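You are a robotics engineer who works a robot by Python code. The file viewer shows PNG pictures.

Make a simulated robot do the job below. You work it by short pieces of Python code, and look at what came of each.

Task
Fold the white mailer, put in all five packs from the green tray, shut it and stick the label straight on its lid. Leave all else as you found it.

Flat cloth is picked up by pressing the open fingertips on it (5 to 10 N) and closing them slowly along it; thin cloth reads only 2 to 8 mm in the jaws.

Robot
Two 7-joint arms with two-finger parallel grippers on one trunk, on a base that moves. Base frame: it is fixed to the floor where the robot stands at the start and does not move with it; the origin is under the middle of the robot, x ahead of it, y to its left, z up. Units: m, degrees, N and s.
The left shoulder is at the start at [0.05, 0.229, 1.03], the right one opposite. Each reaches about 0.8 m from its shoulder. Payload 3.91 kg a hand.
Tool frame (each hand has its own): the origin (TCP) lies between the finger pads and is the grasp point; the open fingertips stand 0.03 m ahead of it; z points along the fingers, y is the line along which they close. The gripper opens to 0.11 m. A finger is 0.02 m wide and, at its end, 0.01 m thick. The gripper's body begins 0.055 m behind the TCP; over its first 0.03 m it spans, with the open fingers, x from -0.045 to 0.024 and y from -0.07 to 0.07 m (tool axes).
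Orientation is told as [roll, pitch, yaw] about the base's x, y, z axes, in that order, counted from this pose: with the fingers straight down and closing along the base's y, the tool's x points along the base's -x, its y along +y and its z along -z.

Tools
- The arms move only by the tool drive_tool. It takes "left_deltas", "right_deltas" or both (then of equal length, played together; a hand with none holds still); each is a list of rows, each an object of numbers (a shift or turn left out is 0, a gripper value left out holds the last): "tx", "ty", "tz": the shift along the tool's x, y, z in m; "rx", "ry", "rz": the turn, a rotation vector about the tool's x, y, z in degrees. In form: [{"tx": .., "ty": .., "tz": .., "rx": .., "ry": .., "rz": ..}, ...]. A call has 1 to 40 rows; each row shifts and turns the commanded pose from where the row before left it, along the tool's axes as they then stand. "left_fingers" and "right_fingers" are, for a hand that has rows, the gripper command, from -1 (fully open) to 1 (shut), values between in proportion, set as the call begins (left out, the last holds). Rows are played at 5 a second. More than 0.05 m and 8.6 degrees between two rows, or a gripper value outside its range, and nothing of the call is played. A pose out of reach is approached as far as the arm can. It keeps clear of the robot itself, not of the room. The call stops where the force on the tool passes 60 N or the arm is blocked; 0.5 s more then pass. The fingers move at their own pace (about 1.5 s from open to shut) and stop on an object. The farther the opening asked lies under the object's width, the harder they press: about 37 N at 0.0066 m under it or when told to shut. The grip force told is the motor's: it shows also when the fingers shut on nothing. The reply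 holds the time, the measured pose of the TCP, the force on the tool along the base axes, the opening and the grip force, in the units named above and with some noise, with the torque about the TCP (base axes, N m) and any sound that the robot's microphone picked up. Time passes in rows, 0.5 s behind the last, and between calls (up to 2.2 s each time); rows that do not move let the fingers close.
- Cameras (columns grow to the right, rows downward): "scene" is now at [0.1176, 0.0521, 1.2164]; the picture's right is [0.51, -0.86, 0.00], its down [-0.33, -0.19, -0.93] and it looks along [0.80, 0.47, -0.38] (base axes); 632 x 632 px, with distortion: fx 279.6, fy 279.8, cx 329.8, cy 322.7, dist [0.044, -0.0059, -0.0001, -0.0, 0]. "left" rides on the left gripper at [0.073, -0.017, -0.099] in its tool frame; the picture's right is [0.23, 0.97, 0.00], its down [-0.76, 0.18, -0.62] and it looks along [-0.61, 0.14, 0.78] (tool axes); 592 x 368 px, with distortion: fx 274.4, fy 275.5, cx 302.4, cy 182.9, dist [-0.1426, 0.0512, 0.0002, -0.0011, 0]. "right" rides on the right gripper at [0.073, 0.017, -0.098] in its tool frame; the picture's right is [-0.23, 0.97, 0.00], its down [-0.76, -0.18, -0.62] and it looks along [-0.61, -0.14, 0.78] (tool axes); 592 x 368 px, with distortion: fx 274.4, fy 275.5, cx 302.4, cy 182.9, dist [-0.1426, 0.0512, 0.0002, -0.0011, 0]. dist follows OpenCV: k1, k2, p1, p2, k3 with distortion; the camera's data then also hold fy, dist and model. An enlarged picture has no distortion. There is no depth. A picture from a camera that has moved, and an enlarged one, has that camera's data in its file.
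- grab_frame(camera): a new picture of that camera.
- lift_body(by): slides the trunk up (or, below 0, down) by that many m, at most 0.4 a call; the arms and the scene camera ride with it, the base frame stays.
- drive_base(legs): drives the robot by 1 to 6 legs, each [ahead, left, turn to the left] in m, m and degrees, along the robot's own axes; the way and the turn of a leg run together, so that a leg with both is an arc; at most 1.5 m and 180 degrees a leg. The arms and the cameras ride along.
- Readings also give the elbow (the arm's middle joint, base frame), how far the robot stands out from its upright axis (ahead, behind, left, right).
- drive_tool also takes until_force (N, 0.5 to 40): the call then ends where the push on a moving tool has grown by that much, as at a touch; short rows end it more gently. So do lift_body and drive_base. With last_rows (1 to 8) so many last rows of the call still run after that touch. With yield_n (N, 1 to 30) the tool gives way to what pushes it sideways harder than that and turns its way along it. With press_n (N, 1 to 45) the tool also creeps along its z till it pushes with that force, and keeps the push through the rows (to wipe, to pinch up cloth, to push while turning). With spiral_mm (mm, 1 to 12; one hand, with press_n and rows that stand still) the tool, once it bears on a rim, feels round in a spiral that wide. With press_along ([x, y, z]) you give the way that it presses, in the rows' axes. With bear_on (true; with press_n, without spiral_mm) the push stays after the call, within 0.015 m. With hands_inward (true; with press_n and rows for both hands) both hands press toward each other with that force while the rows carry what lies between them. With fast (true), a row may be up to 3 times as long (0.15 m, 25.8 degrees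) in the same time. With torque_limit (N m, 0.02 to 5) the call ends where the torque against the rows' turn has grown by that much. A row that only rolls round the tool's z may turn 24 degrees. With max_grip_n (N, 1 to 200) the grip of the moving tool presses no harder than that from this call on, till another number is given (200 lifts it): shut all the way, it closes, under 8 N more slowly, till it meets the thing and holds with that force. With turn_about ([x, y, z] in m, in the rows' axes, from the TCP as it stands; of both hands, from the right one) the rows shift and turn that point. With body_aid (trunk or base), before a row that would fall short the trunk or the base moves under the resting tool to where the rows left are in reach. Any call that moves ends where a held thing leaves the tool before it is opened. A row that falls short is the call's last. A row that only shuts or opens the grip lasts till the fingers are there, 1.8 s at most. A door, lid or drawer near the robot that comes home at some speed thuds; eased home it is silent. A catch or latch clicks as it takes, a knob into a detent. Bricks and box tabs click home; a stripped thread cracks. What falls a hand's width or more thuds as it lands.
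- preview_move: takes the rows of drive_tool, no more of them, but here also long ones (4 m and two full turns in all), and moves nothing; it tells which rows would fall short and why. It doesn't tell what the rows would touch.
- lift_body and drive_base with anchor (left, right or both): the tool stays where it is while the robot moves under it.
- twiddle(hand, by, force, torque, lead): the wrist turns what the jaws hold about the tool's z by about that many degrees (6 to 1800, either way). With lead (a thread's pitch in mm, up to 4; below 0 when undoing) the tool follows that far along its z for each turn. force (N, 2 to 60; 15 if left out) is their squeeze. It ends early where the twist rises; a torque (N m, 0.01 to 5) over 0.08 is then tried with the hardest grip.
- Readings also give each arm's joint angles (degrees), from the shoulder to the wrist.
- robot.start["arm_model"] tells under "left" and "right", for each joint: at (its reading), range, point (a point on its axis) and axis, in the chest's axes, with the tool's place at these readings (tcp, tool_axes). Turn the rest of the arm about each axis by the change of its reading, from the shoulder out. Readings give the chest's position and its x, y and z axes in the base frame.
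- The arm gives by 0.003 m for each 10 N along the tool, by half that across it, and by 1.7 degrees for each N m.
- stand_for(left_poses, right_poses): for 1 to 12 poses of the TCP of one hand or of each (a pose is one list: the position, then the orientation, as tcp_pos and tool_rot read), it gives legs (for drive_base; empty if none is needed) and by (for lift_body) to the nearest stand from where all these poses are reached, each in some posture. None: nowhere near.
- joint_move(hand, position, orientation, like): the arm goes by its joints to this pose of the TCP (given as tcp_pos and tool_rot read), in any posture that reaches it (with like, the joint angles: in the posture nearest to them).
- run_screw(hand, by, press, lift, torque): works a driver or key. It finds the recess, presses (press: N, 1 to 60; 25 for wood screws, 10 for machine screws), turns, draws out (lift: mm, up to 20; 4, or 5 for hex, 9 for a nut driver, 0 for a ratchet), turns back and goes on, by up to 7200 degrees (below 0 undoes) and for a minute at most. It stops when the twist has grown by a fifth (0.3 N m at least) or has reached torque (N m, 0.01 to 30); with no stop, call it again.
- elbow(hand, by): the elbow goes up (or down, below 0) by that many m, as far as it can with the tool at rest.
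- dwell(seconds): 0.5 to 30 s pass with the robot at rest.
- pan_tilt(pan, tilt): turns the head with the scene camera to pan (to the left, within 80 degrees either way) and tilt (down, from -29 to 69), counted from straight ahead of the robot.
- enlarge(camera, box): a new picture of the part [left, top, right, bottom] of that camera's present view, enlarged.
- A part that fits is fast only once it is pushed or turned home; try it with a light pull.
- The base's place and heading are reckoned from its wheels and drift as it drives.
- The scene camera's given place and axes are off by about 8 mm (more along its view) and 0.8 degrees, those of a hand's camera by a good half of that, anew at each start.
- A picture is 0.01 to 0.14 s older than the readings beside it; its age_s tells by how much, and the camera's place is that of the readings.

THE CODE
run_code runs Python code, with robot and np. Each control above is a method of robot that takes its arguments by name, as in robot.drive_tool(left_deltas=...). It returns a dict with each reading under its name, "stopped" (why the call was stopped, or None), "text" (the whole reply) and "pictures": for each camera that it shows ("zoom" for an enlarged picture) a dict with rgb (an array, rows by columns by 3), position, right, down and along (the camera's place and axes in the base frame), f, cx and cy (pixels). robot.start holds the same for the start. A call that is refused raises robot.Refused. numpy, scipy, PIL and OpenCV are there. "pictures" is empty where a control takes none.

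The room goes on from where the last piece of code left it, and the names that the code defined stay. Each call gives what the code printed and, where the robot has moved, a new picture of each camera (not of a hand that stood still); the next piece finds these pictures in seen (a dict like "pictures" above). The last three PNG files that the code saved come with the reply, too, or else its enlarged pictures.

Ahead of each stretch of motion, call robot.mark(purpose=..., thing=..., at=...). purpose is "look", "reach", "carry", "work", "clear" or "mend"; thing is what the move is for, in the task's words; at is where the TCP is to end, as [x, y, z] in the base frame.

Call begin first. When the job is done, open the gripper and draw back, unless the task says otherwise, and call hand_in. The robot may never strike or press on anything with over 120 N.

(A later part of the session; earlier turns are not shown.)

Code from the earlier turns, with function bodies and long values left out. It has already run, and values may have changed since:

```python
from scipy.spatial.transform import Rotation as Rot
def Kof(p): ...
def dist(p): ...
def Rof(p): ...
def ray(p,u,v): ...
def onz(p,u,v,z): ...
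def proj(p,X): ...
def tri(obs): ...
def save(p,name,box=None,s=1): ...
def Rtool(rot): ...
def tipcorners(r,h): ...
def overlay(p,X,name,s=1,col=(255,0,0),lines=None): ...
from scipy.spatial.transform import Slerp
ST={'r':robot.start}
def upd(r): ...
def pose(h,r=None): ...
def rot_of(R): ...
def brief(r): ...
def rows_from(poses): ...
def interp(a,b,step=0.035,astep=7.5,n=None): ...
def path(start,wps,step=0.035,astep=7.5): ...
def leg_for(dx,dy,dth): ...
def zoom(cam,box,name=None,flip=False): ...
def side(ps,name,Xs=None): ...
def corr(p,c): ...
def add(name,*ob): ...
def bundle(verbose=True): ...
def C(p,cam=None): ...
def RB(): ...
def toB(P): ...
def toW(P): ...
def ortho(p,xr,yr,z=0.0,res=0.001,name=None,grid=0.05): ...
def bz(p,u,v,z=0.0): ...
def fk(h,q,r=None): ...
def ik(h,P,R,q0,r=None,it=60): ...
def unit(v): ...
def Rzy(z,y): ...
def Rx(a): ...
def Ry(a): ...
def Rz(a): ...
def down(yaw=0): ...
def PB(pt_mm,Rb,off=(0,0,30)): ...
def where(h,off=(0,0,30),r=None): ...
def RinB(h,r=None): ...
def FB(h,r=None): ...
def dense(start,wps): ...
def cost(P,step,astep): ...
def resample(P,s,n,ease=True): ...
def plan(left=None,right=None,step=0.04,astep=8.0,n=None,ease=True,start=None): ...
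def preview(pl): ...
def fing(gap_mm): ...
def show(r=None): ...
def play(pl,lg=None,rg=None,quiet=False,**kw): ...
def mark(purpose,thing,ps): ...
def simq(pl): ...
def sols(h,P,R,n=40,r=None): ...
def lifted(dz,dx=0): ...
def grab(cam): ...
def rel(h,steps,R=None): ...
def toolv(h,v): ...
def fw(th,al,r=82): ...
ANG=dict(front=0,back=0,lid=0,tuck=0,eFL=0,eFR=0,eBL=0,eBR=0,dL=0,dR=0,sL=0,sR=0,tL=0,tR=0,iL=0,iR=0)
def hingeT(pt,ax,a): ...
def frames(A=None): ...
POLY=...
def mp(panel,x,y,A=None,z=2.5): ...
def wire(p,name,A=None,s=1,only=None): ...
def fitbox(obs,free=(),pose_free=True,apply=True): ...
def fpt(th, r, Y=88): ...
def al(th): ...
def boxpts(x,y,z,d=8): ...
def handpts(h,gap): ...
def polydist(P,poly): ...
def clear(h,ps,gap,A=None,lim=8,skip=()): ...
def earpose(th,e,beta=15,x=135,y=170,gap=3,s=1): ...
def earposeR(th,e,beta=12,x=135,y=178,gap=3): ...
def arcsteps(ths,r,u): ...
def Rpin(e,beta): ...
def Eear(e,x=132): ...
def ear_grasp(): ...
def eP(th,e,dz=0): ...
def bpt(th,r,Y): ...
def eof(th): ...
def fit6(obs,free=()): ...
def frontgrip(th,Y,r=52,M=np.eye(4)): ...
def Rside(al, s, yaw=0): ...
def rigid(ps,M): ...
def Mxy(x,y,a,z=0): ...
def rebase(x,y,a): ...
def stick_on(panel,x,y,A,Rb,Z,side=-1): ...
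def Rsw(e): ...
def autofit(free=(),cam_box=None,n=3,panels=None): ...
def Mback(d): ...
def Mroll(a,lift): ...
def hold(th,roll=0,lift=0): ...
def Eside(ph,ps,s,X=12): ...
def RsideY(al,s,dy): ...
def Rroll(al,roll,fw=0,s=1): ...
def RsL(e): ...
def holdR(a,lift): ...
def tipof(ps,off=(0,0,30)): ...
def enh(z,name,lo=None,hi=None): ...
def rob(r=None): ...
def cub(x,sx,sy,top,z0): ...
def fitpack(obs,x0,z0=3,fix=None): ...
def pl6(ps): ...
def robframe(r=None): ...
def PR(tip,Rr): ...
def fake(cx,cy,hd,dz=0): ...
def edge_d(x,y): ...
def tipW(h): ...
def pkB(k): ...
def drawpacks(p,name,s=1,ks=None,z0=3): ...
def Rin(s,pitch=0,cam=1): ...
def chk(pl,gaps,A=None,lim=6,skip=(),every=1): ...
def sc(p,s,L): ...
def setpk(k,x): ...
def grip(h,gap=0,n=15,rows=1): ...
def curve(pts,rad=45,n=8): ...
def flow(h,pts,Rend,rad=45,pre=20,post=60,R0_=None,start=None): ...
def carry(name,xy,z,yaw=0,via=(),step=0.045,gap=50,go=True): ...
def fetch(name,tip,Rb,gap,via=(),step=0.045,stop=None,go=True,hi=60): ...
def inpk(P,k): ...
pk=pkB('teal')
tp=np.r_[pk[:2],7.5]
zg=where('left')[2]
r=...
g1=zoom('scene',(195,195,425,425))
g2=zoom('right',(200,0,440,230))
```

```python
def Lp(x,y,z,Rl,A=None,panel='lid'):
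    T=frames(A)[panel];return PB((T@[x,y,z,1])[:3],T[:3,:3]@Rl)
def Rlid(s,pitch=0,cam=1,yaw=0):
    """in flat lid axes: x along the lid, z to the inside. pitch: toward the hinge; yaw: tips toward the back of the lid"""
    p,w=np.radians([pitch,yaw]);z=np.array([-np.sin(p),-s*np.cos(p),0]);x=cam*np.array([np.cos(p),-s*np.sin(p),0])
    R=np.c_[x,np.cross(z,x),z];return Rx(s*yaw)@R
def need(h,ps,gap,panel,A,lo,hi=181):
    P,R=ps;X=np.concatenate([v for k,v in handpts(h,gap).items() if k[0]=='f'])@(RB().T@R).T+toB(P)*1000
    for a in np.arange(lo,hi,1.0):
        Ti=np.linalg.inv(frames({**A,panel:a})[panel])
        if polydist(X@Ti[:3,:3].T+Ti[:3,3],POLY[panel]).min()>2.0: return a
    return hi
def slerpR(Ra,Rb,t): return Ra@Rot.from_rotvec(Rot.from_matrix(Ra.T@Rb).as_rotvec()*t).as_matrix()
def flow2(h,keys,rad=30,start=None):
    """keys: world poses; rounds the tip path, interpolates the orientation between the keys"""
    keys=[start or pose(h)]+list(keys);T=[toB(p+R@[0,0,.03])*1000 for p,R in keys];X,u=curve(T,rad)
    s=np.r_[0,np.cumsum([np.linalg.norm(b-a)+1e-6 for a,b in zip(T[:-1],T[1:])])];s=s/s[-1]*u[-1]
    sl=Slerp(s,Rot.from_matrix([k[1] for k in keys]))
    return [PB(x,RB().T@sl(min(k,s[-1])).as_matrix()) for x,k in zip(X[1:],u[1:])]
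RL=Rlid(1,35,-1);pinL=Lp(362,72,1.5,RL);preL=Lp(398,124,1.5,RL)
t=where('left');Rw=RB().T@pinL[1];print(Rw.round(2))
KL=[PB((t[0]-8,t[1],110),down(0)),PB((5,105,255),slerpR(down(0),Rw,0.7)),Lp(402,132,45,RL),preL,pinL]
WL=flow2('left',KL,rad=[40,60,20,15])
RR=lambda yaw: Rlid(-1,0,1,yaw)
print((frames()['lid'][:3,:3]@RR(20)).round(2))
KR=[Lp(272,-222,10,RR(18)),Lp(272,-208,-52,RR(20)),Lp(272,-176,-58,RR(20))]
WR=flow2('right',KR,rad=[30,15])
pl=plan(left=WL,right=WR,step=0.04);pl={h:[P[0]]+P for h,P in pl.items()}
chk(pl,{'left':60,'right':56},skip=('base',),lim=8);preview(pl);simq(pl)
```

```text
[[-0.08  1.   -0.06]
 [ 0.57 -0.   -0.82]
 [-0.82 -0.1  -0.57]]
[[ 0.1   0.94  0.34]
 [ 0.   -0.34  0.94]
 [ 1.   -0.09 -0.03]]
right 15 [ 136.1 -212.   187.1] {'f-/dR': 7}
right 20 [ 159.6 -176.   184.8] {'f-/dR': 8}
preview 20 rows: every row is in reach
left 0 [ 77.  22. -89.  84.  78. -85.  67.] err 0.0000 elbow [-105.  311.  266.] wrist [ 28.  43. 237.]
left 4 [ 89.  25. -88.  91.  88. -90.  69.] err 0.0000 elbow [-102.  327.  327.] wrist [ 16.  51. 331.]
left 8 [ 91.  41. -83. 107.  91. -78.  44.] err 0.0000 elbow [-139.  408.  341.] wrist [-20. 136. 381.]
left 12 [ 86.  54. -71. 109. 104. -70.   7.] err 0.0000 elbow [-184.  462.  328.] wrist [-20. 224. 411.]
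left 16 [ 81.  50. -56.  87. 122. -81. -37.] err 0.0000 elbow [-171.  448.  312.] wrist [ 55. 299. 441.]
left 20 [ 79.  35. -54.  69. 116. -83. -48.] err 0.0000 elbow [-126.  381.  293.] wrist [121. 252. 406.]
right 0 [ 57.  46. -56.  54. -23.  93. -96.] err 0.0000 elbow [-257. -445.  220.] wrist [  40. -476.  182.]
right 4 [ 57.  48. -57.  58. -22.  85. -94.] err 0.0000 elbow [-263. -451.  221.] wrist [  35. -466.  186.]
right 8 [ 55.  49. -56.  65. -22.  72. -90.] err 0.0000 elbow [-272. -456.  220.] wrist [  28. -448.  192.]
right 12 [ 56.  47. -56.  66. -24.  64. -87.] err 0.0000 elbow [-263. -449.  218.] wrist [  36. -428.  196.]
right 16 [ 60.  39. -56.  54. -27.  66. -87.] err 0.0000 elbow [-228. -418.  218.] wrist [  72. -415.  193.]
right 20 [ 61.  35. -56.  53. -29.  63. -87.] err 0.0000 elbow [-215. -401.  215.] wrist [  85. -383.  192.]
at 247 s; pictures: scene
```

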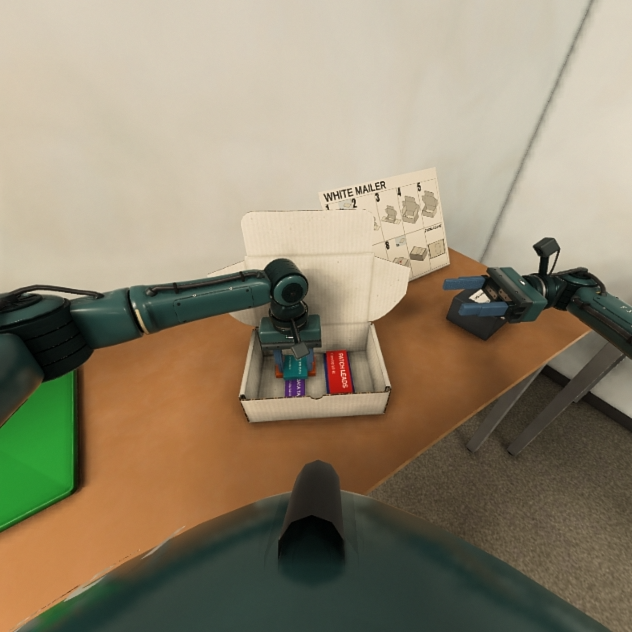

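```python
KR=[Lp(272,-224,10,RR(18)),Lp(272,-213,-56,RR(20)),Lp(272,-176,-58,RR(20))]
pl=plan(left=WL,right=flow2('right',KR,rad=[30,15]),step=0.04);pl={h:[P[0]]+P for h,P in pl.items()}
mark('reach','lid of the mailer: steady it by the tuck flap and get behind the right dust flap',pinL)
r=play(pl,lg=60,rg=56,max_grip_n=200)
def inlid(h,A=None,panel='lid',off=(0,0,30)): return (np.linalg.inv(frames(A)[panel])@np.r_[where(h,off),1])[:3].round(1)
print(inlid('left'),inlid('right'))
wire(grab('left'),'a.png',s=1.5);wire(grab('right'),'b.png',s=1.5)
```

```text
t 251.7 stopped: None
  left tip [109.1  73.9 279.2] z [-0.05 -0.82 -0.57] y [ 1.   0.  -0.1] F [-0.2  1.2  0.5] gap 0.06 g 0.1 q [ 79  35 -54  69 117 -83 -48]
  right tip [ 160.9 -173.7  185.4] z [ 0.35  0.94 -0.04] y [ 0.93 -0.35 -0.09] F [-0.3  0.6  0.3] gap 0.0563 g 0.0 q [ 61  35 -56  54 -29  62 -86]
  > left joints allow a turn about the tool's z of: [120.0, -230.0]
  > right joints allow a turn about the tool's z of: [280.0, -90.0]
[361.   73.9   1.4] [ 272.7 -173.7  -59.3]
at 252 s; pictures: scene, right, left, a.png, b.png
```

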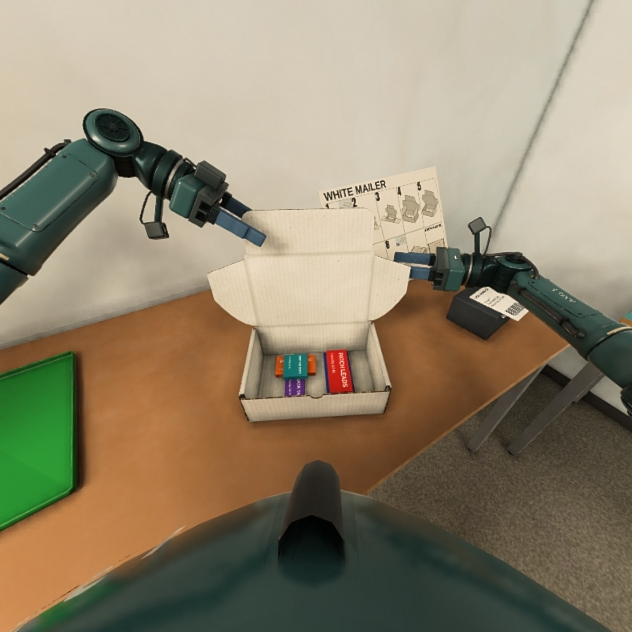

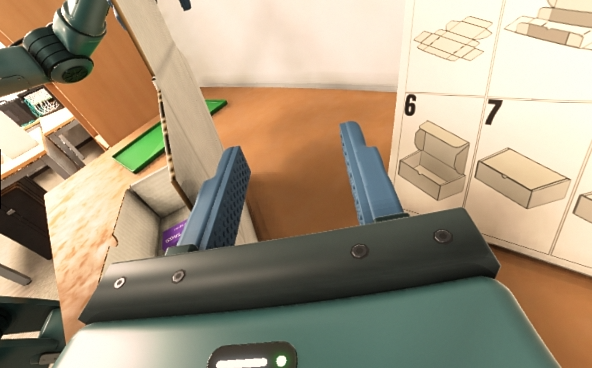

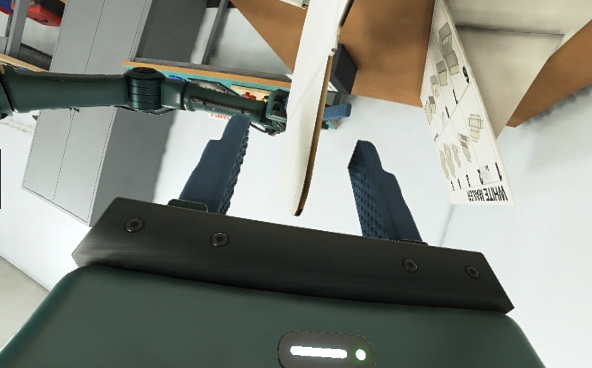

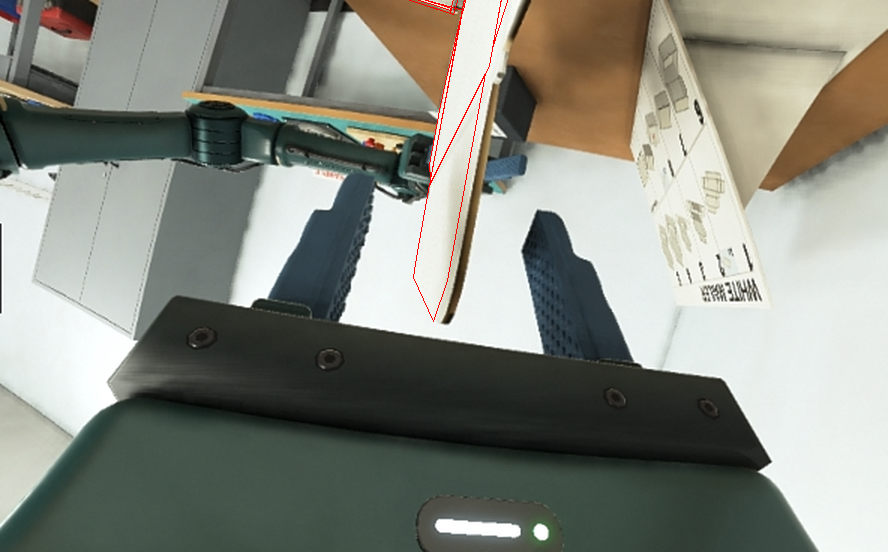

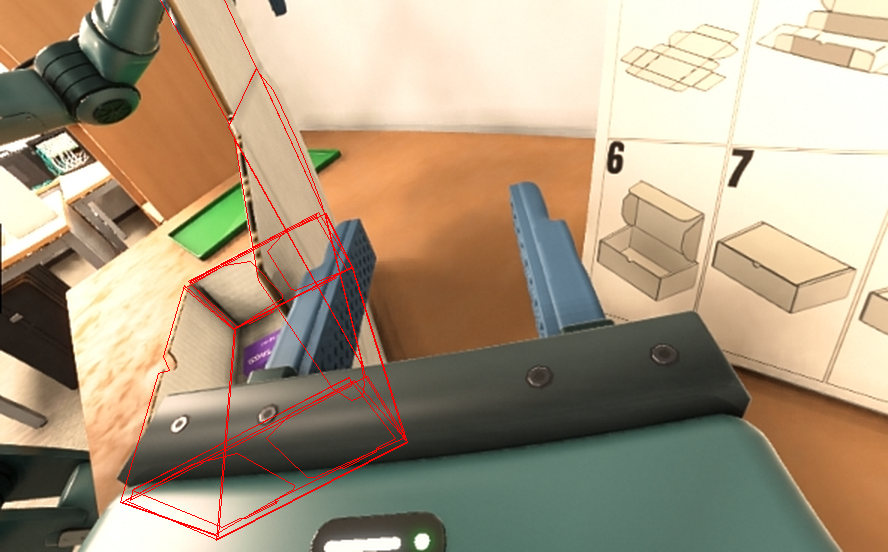

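```python
def Fp(F,yaw,gap=56,x=273,s=-1,pitch=0,cam=1,A=None):
    Rl=Rlid(s,pitch,cam,yaw);n=Rl[:,1]*np.sign(Rl[2,1]);c=np.array([x,s*F[0],F[1]])-n*(gap/2+5);return Lp(*c,Rl,A)
KR=[Fp((163,0),17),Fp((157,22),13),Fp((142,38),8),Fp((122,44),4),Fp((100,42),0),Fp((77,36),0)]
plR=plan(right=flow2('right',KR,rad=12),step=0.016)
d=0
for i,p in enumerate(plR['right']):
    d=need('right',p,56,'dR',{},d);print(i,tipof(p),d,clear('right',p,56,{'dR':d},lim=8,skip=('dR',)))
preview(plR)
mark('work','lid of the mailer: pinch the tuck flap to steady it',pose('left'))
r=grip('left',0,25)
mark('work','right dust flap of the mailer: fold it in',KR[-1])
r=play(plR)
```

```text
0 [ 160.9 -173.7  185.4] 0.0 {}
1 [ 152.1 -173.4  186.4] 2.0 {}
2 [ 136.1 -172.2  188.1] 14.0 {}
3 [ 120.3 -167.4  189.7] 28.0 {}
4 [ 106.8 -158.   191. ] 48.0 {}
5 [  97.3 -144.8  191.9] 66.0 {}
6 [  92.7 -129.9  192.4] 84.0 {}
7 [  91.9 -114.7  192.4] 102.0 {}
8 [ 93.6 -99.8 192.3] 123.0 {}
9 [ 96.9 -85.1 192. ] 141.0 {}
10 [ 99.  -77.  191.7] 148.0 {}
preview 10 rows: every row is in reach
t 253.8 stopped: None
  left tip [109.1  74.1 279.1] z [-0.06 -0.82 -0.57] y [ 1.  -0.  -0.1] F [ 0.1 -0.9 -0.2] gap 0.0027 g 16.0 q [ 79  35 -54  69 117 -83 -49]
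  right tip [ 161.1 -173.7  185.3] z [ 0.35  0.94 -0.04] y [ 0.93 -0.35 -0.09] F [-0.2 -0.4 -0.4] gap 0.0563 g 0.1 q [ 61  35 -56  54 -29  62 -86]
  > left joints allow a turn about the tool's z of: [120.0, -230.0]
t 256.2 stopped: None
  left tip [109.6  76.3 280.3] z [-0.05 -0.82 -0.57] y [ 1.    0.01 -0.09] F [ 0.8  2.  -0.3] gap 0.002 g 23.0 q [ 79  35 -54  69 117 -83 -48]
  right tip [ 97.5 -78.3 192.3] z [-0.01  1.    0.  ] y [ 1.    0.01 -0.1 ] F [-0.9 -1.3 -0.1] gap 0.0562 g 0.3 q [ 62  28 -60  56 -28  73 -86]
  > right joints allow a turn about the tool's z of: [290.0, -90.0]
at 256 s; pictures: scene, right, left
```

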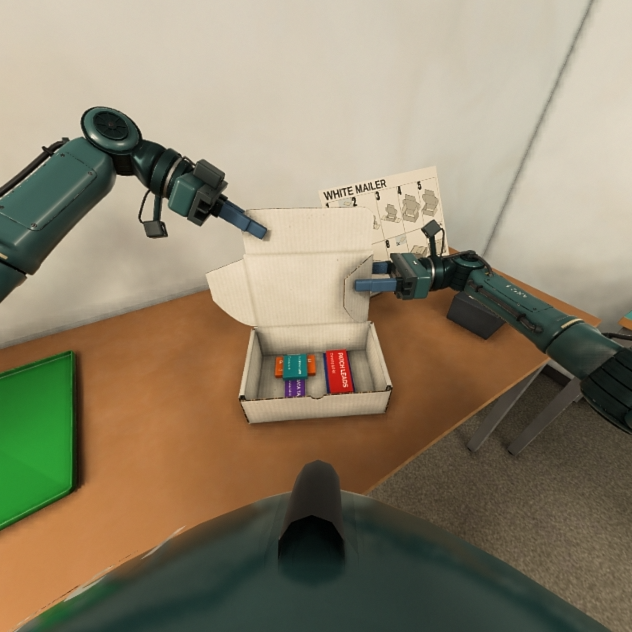

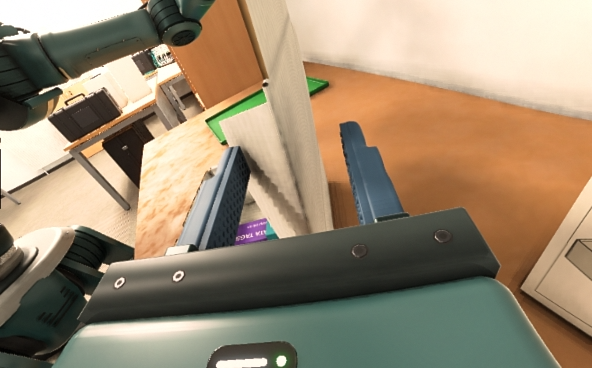

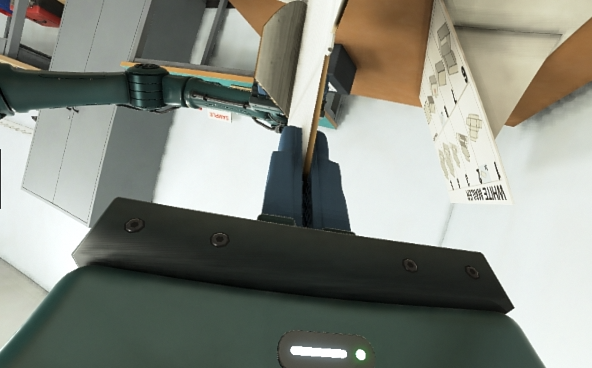

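```python
r=grip('right',0,25,rows=1)
print(inlid('right'))
g1=zoom('scene',(195,195,425,425));g1['cam']='scene';wire(g1,'a.png',s=1.5,A={'dR':176})
```

```text
t 258.4 stopped: None
  left tip [108.   74.4 279.3] z [-0.05 -0.82 -0.57] y [ 1.   0.  -0.1] F [-0.8 -0.5  0.2] gap 0.002 g 23.3 q [ 79  35 -54  69 117 -83 -48]
  right tip [ 98.2 -79.  192.1] z [-0.01  1.    0.  ] y [ 1.    0.01 -0.09] F [ 0.5 -1.4 -0.2] gap 0.0074 g 26.2 q [ 62  28 -60  55 -28  74 -86]
  > right joints allow a turn about the tool's z of: [290.0, -90.0]
[273.3 -79.    3.9]
at 258 s; pictures: scene, right, a.png
```

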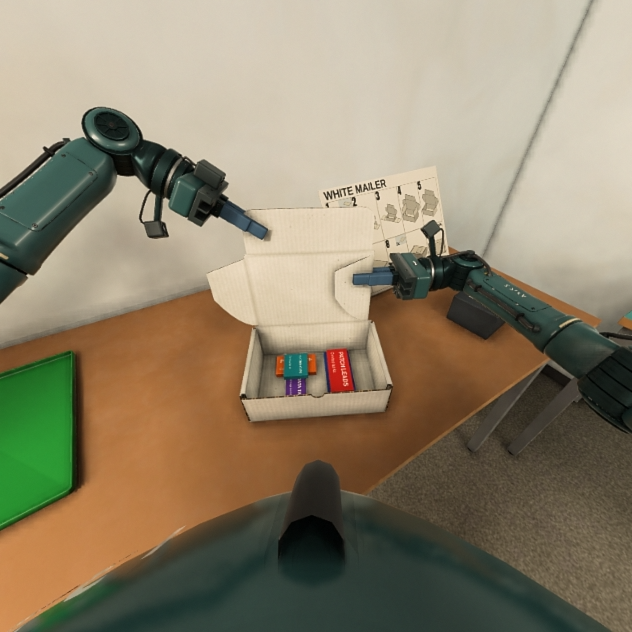

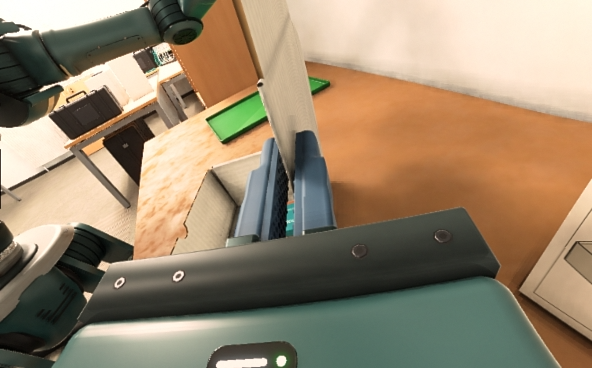

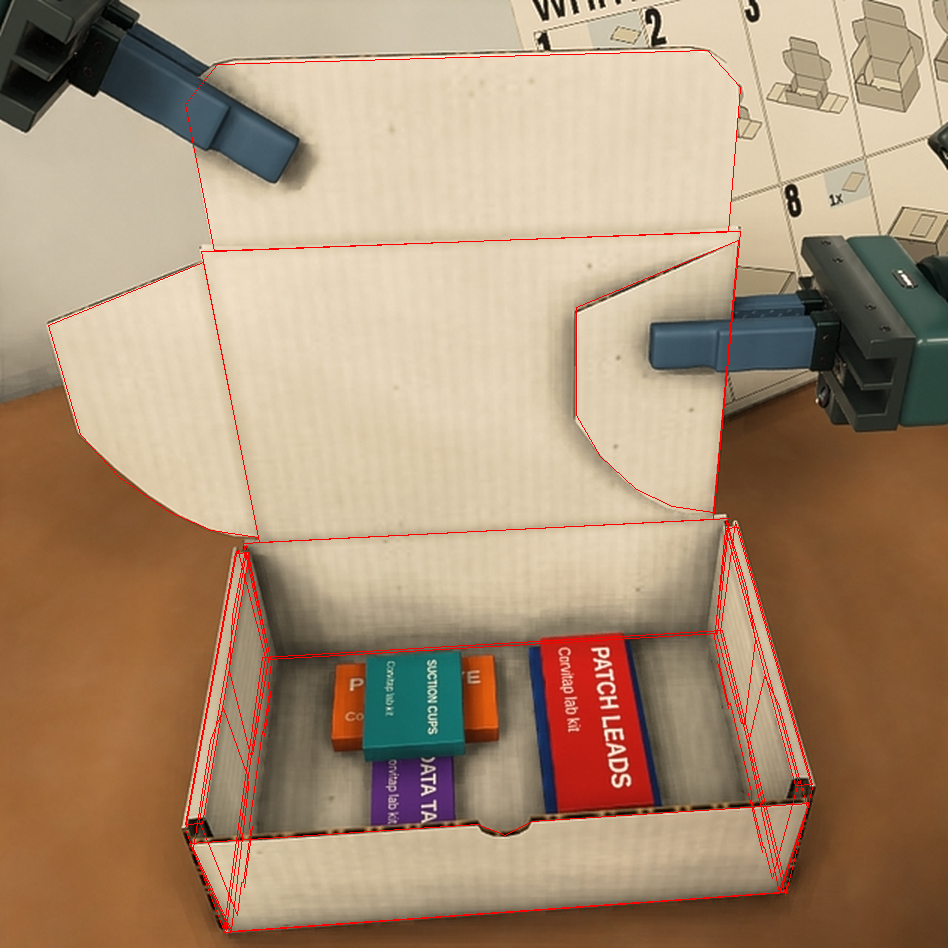

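```python
ANG['dR']=170
P1=Lp(394,121,1.5,RL)
pl1=plan(left=[P1],step=0.03);pl1['left']=[pl1['left'][0]]+pl1['left']
KL=[Lp(392,135,-26,RL),Lp(300,172,-26,RL),Lp(270,174,-18,RL),Lp(268,174,10,RL),Lp(268,164,30,RL),Lp(268,147,45,RL),Lp(268,128,51,RL),Lp(268,112,51,RL)]
W=flow2('left',KL,rad=[15,25,12,12,12,12,12],start=P1)
a=plan(left=W,step=0.002,start={'left':P1},ease=False)['left']
# coarse rows on the way, fine rows in touch
def rerow(P,steps):
    T=np.array([tipof(p) for p in P]);s=np.r_[0,np.cumsum(np.linalg.norm(np.diff(T,axis=0),axis=1))];out=[P[0]];x=0
    while x<s[-1]-1:
        x=min(s[-1],x+steps(x,s[-1]));out.append(P[int(np.argmin(abs(s-x)))])
    out[-1]=P[-1];return out
pl2={'left':rerow(a,lambda x,L:18 if x<30 else 34 if x<125 else 15)}
d=0
for i,p in enumerate(pl2['left']):
    d=need('left',p,0,'dL',{},d);print(i,tipof(p),d,clear('left',p,0,{'dL':d},lim=8,skip=()))
simq(pl2)
```

```text
0 [112.2 121.  312. ] 0.0 {}
1 [127.9 129.2 309.2] 0.0 {}
2 [137.8 138.2 298.6] 0.0 {}
3 [135.5 151.1 267.5] 0.0 {}
4 [132.4 163.7 236.2] 0.0 {}
5 [126.1 172.7 204.3] 0.0 {}
6 [118.5 173.7 190.7] 0.0 {'f-/dL': 4}
7 [105.4 174.  187.1] 10.0 {'f-/dL': 3}
8 [ 89.7 172.  187.8] 27.0 {'f-/dL': 3}
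9 [ 77.1 166.4 188.9] 42.0 {'f-/dL': 3}
10 [ 64.9 156.2 190. ] 58.0 {'f+/dL': 8, 'f-/dL': 3}
11 [ 56.9 144.9 190.8] 72.0 {'f+/dL': 6, 'f-/dL': 3}
12 [ 51.9 129.9 191.3] 87.0 {'f+/dL': 3, 'f-/dL': 2}
13 [ 50.7 114.  191.4] 109.0 {'f+/dL': 3, 'f-/dL': 6}
14 [ 50.7 112.  191.4] 111.0 {'f+/dL': 2, 'f-/dL': 6}
left 0 [ 83.  38. -52.  64. 119. -90. -50.] err 0.0000 elbow [-131.  394.  309.] wrist [124. 301. 438.]
left 4 [ 75.  39. -50.  57. 117. -92. -62.] err 0.0000 elbow [-139.  400.  278.] wrist [145. 344. 362.]
left 8 [ 63.  47. -46.  73. 117. -86. -61.] err 0.0000 elbow [-177.  437.  241.] wrist [102. 352. 313.]
left 12 [ 58.  48. -44.  87. 115. -80. -52.] err 0.0000 elbow [-190.  444.  228.] wrist [ 64. 310. 317.]
left 14 [ 58.  46. -44.  88. 113. -79. -49.] err 0.0000 elbow [-184.  436.  224.] wrist [ 63. 292. 317.]
at 258 s; pictures: none, as the robot has not moved
```

```python
mark('reach','left dust flap of the mailer',KL[2])
r=play(pl1,lg=14,max_grip_n=200)
mark('work','left dust flap of the mailer: fold it in',KL[-1])
r=play(pl2,lg=0)
print(inlid('left'),inlid('right'))
g1=zoom('scene',(195,195,425,425));g1['cam']='scene';wire(g1,'a.png',s=1.5,A={'dL':108})
```

```text
t 259.7 stopped: None
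  left tip [112.7 120.1 312.7] z [-0.05 -0.82 -0.58] y [ 1.   0.  -0.1] F [-0.7  0.1 -0.2] gap 0.0143 g 0.0 q [ 83  38 -53  64 119 -90 -50]
  right tip [ 98.3 -79.1 192.1] z [-0.01  1.    0.  ] y [ 1.    0.01 -0.09] F [-0.3 -1.6 -0.5] gap 0.0073 g 26.1 q [ 62  28 -60  55 -28  74 -86]
  > left joints allow a turn about the tool's z of: [120.0, -230.0]
t 262.8 stopped: None
  left tip [ 51.9 112.2 192.9] z [-0.05 -0.82 -0.58] y [ 1.   0.  -0.1] F [ 1.5  3.3 -0.6] gap 0.0 g 26.5 q [ 64  49 -53  88 118 -74 -51]
  right tip [ 97.9 -80.7 192.8] z [-0.02  1.    0.  ] y [ 1.    0.02 -0.09] F [-2.1 -2.4 -0.3] gap 0.0074 g 27.1 q [ 63  28 -60  55 -28  75 -86]
  > left joints allow a turn about the tool's z of: [120.0, -250.0]
[269.6 112.2  50. ] [273.9 -80.7   4.2]
at 263 s; pictures: scene, left, a.png
```

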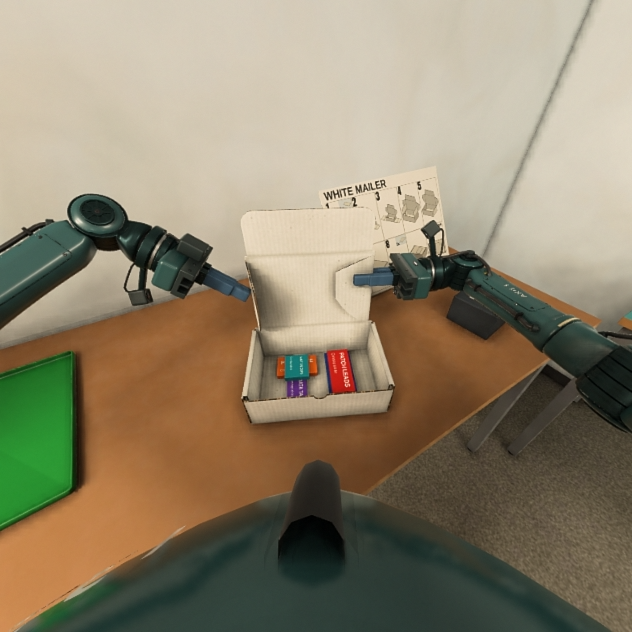

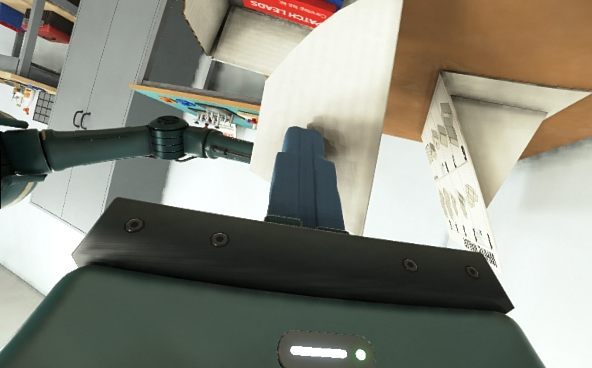

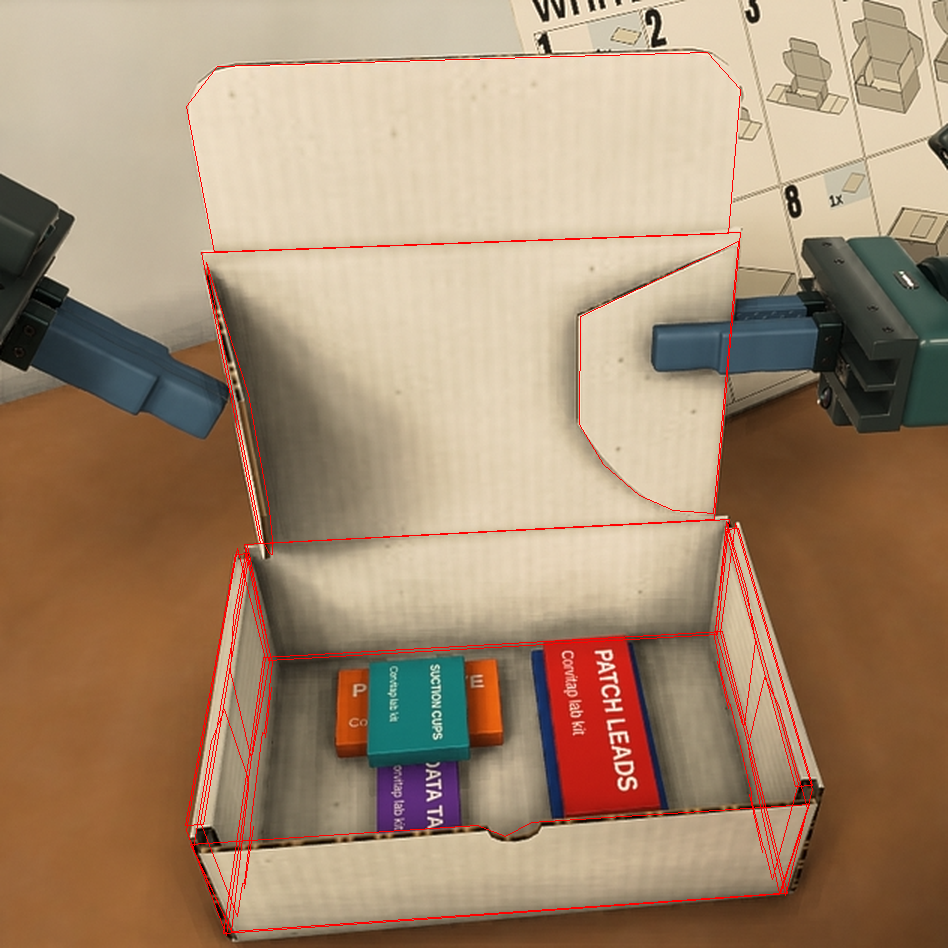

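```python
def o15(p,L,s=1.5): return [(p,(u+.5)/s-.5,(v+.5)/s-.5,*r) for u,v,*r in L]
fitbox(o15(g1,[(203,846,'front',-164,125.5),(811,801,'front',-164,-125.5),(202,253,'lid',321,117.5),(741,232,'lid',321,-117.5),(251,546,'back',163,125.5),(729,519,'back',163,-125.5),(237,936,'base',-82,126),(793,890,'base',-82,-126)]),free=('lid',))
ANG['dL']=106
wire(g1,'a.png',s=1.5)
print(inlid('left'),inlid('right'),ANG['back'],ANG['lid'])
def lidA(phi):
    t=np.clip((96-phi)/35,0,1);b=84.45+t*(89-84.45);return {'back':b,'lid':180-phi-b}
T0=frames()['lid'];phi0=180-ANG['back']-ANG['lid'];GR=pose('right');gl=inlid('left')
def Rhold(phi,G=None,T=None): return rigid(G or GR,frames(lidA(phi))['lid']@np.linalg.inv(T0 if T is None else T))
phis=np.linspace(phi0,40,11);phis=np.r_[phi0,phi0-3,np.linspace(phi0-9,43,8),40]
Rl0=RinB('left');Rl1=Rin(1,45,-1)
plS={'right':[pose('right')]+[Rhold(p) for p in phis[1:]],
     'left':[pose('left')]+[PB((frames(lidA(p))['lid']@np.r_[gl+np.array([4,2,-1])*k,1])[:3],slerpR(Rl0,Rl1,k)) for p,k in zip(phis[1:],(phi0-phis[1:])/(phi0-40))]}
for i,p in enumerate(phis):
    A=lidA(p) if i else {};d=need('left',plS['left'][i],0,'dL',A,80)
    print(round(p),tipof(plS['left'][i]),d,clear('left',plS['left'][i],0,{**A,'dL':d},lim=10,skip=('dL',)),tipof(plS['right'][i]),clear('right',plS['right'][i],7,A,lim=10,skip=('dR','lid')))
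preview(plS);simq(plS)
```

```text
shift [ 0.15 -2.53  0.72] {'lid': -0.0} res mm [-1.5  0.5  2.7 -0.4  1.1  0.5  0.8 -0.6 -2.1 -0.   1.2 -1.1 -0.1 -0.3
 -2.   0.1]
[269.7 114.1  48.8] [273.8 -79.4   5.4] 84.44536312791281 -0.027580923585937504
96 [ 53.2 114.1 192.9] 110.0 {} [ 96.7 -79.4 192.8] {}
93 [ 46.8 114.2 191.1] 110.0 {} [ 90.3 -79.4 193.1] {}
87 [ 34.7 114.4 186.6] 110.0 {} [ 77.6 -79.4 192.7] {}
80 [ 22.5 114.6 180.7] 110.0 {} [ 64.5 -79.4 191. ] {}
74 [ 11.1 114.9 173.7] 110.0 {} [ 51.8 -79.4 188. ] {}
68 [  0.4 115.1 165.6] 111.0 {} [ 39.4 -79.4 183.7] {}
62 [ -9.3 115.3 156.4] 111.0 {} [ 27.5 -79.4 178.2] {}
55 [-17.1 115.5 146.3] 110.0 {} [ 17.3 -79.4 171.6] {}
49 [-23.6 115.8 135.5] 110.0 {} [  8.1 -79.4 163.9] {}
43 [-29.  116.  123.9] 110.0 {} [ -0.3 -79.4 155.2] {}
40 [-31.1 116.1 118.2] 110.0 {} [ -4.  -79.4 150.7] {}
preview 10 rows: every row is in reach
right 0 [ 63.  27. -60.  54. -28.  75. -86.] err 0.0000 elbow [-194. -362.  210.] wrist [  99. -299.  192.]
right 4 [  55.   35.  -55.   71.  -32.   69. -104.] err 0.0000 elbow [-231. -394.  188.] wrist [  55. -299.  188.]
right 8 [  43.   37.  -46.   82.  -39.   67. -126.] err 0.0000 elbow [-271. -405.  154.] wrist [  11. -299.  165.]
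right 10 [  38.   36.  -40.   84.  -44.   68. -134.] err 0.0000 elbow [-285. -399.  136.] wrist [  -2. -299.  152.]
left 0 [ 63.  49. -52.  88. 117. -75. -51.] err 0.0000 elbow [-179.  449.  244.] wrist [ 67. 293. 320.]
left 4 [ 57.  54. -49. 101. 112. -72. -46.] err 0.0000 elbow [-205.  470.  236.] wrist [ 20. 285. 312.]
left 8 [ 51.  58. -50. 111. 105. -67. -44.] err 0.0000 elbow [-228.  486.  230.] wrist [-21. 276. 287.]
left 10 [ 49.  59. -50. 113. 102. -66. -43.] err 0.0000 elbow [-234.  488.  226.] wrist [-31. 272. 274.]
at 263 s; pictures: scene, a.png
```

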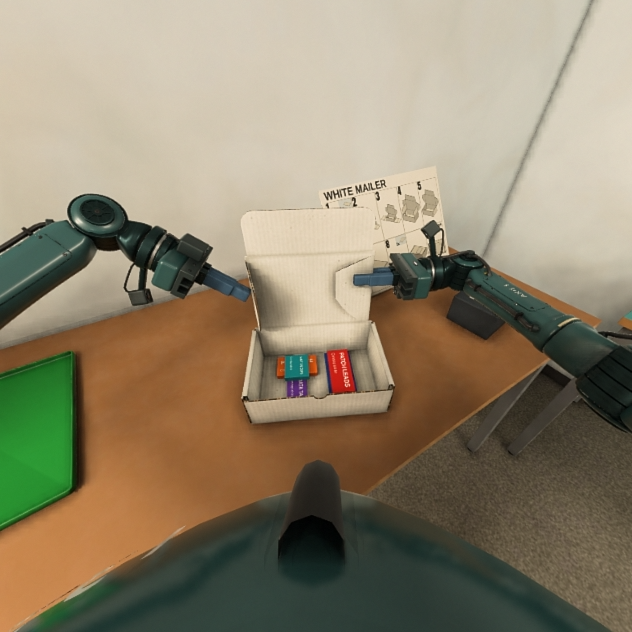

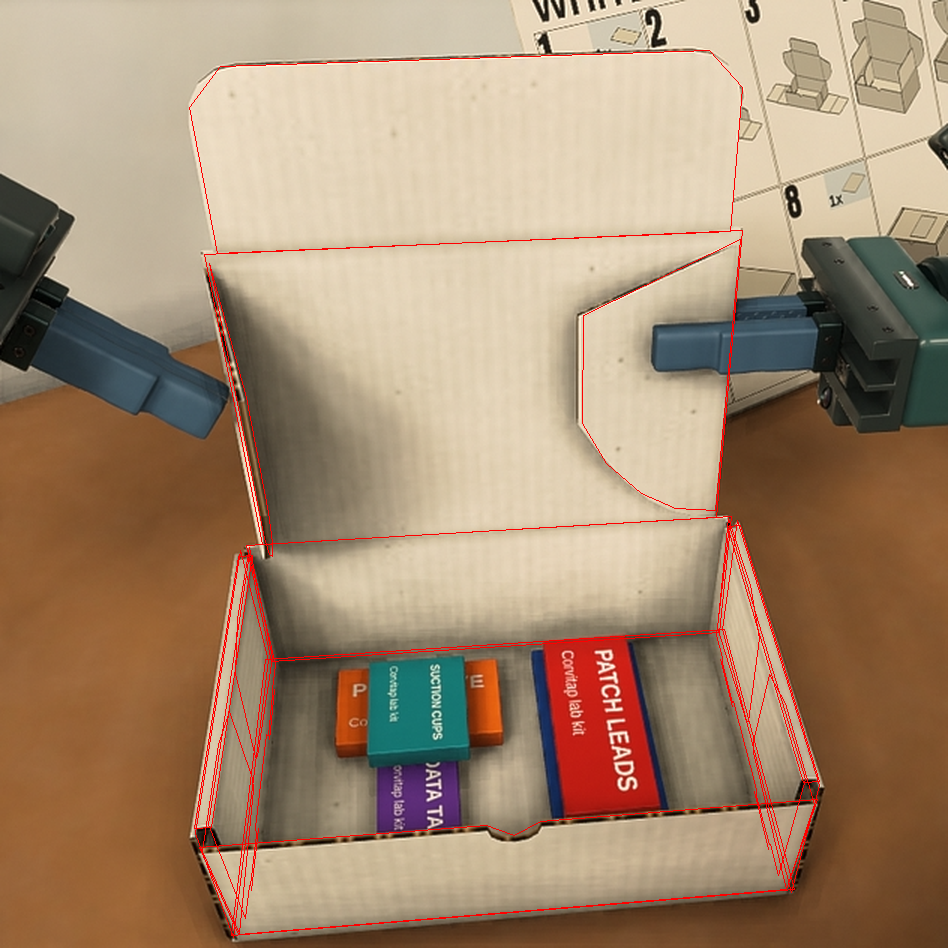

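```python
mark('work','lid of the mailer: swing it down with the dust flaps inside',plS['right'][-1])
r=play(plS)
ANG.update(lidA(40))
print(inlid('left'),inlid('right'))
g1=zoom('scene',(195,225,425,455));g1['cam']='scene';wire(g1,'a.png',s=1.5)
wire(grab('left'),'b.png',s=1.5)
```

```text
t 265.3 stopped: None
  left tip [-30.8 117.  118.2] z [-0.   -0.71 -0.71] y [ 1.  0. -0.] F [ 0.6  2.1 -0.5] gap 0.0 g 26.7 q [ 55  61 -58 113 105 -62 -44]
  right tip [ -3.6 -74.8 151.6] z [ 0.01  1.   -0.01] y [0.64 0.   0.77] F [-1.7 -2.5  2.7] gap 0.0073 g 25.8 q [  41   40  -48   86  -37   63 -138]
  > left joints allow a turn about the tool's z of: [130.0, -220.0]
  > right joints allow a turn about the tool's z of: [360.0, -40.0]
[273.4 117.   47.6] [274.1 -74.8   4.5]
at 265 s; pictures: scene, right, left, a.png, b.png
```

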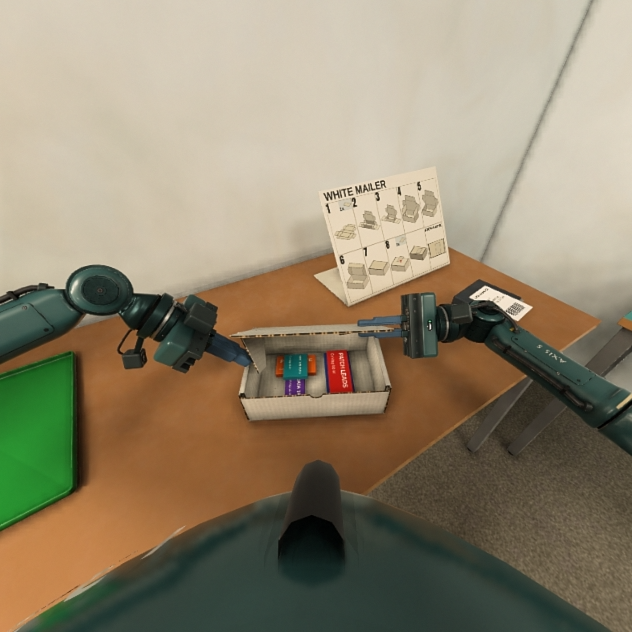

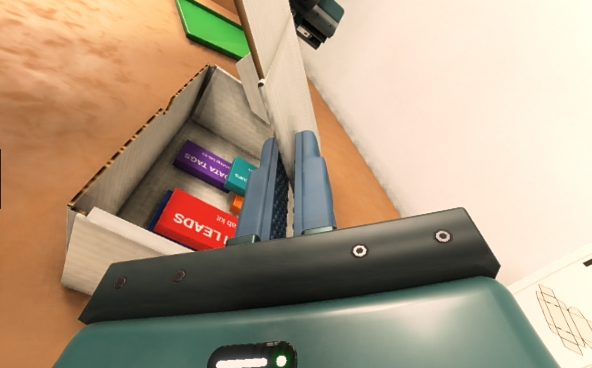

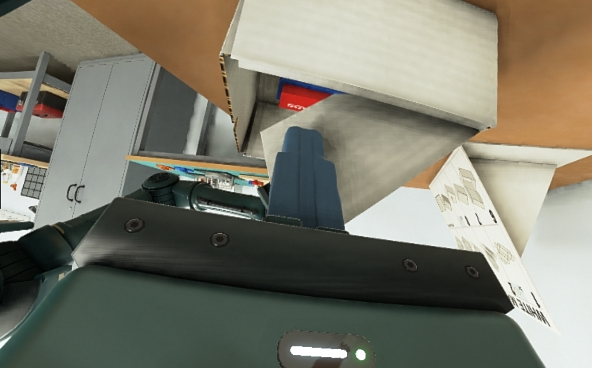

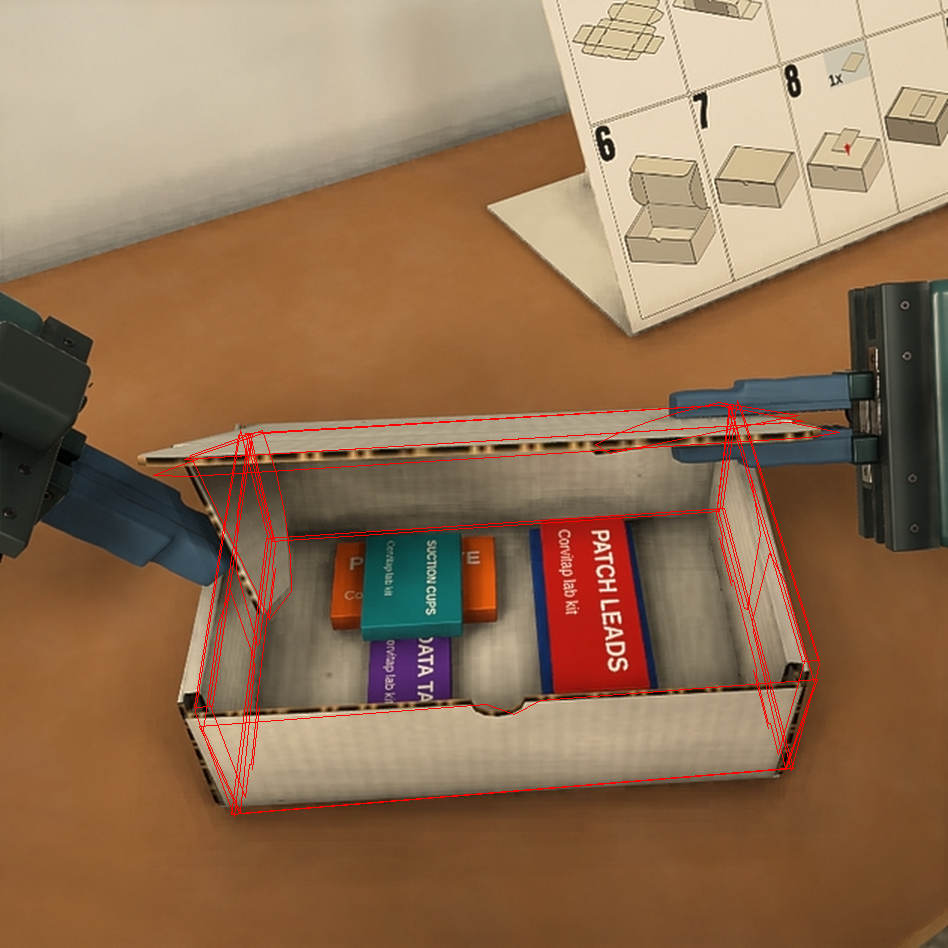

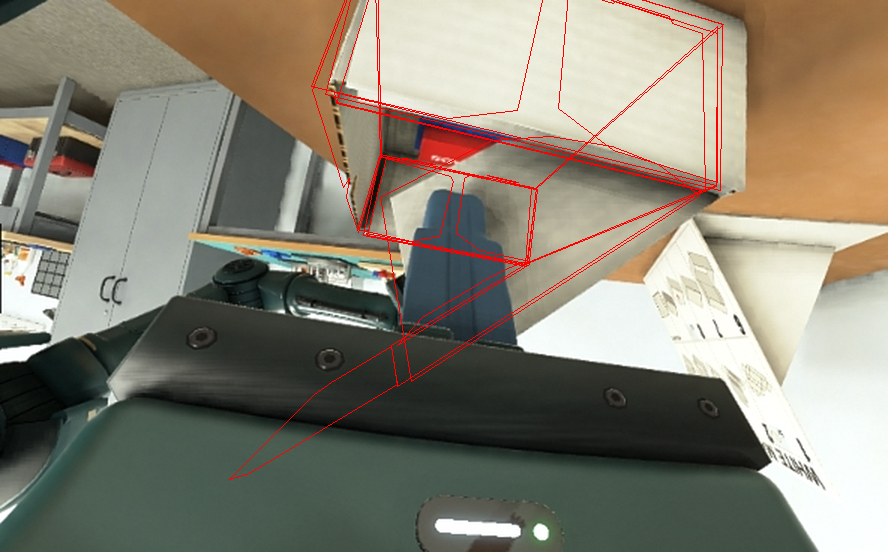

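```python
g3=zoom('left',(200,0,520,200));g3['cam']='left';save(g3,'a.png',s=1.5)
g4=zoom('right',(40,30,340,310));g4['cam']='right';save(g4,'b.png',s=1.5)
g5=zoom('scene',(220,270,400,450));g5['cam']='scene';save(g5,'c.png',s=1.5)
```

```text
at 265 s; pictures: a.png, b.png, c.png
```

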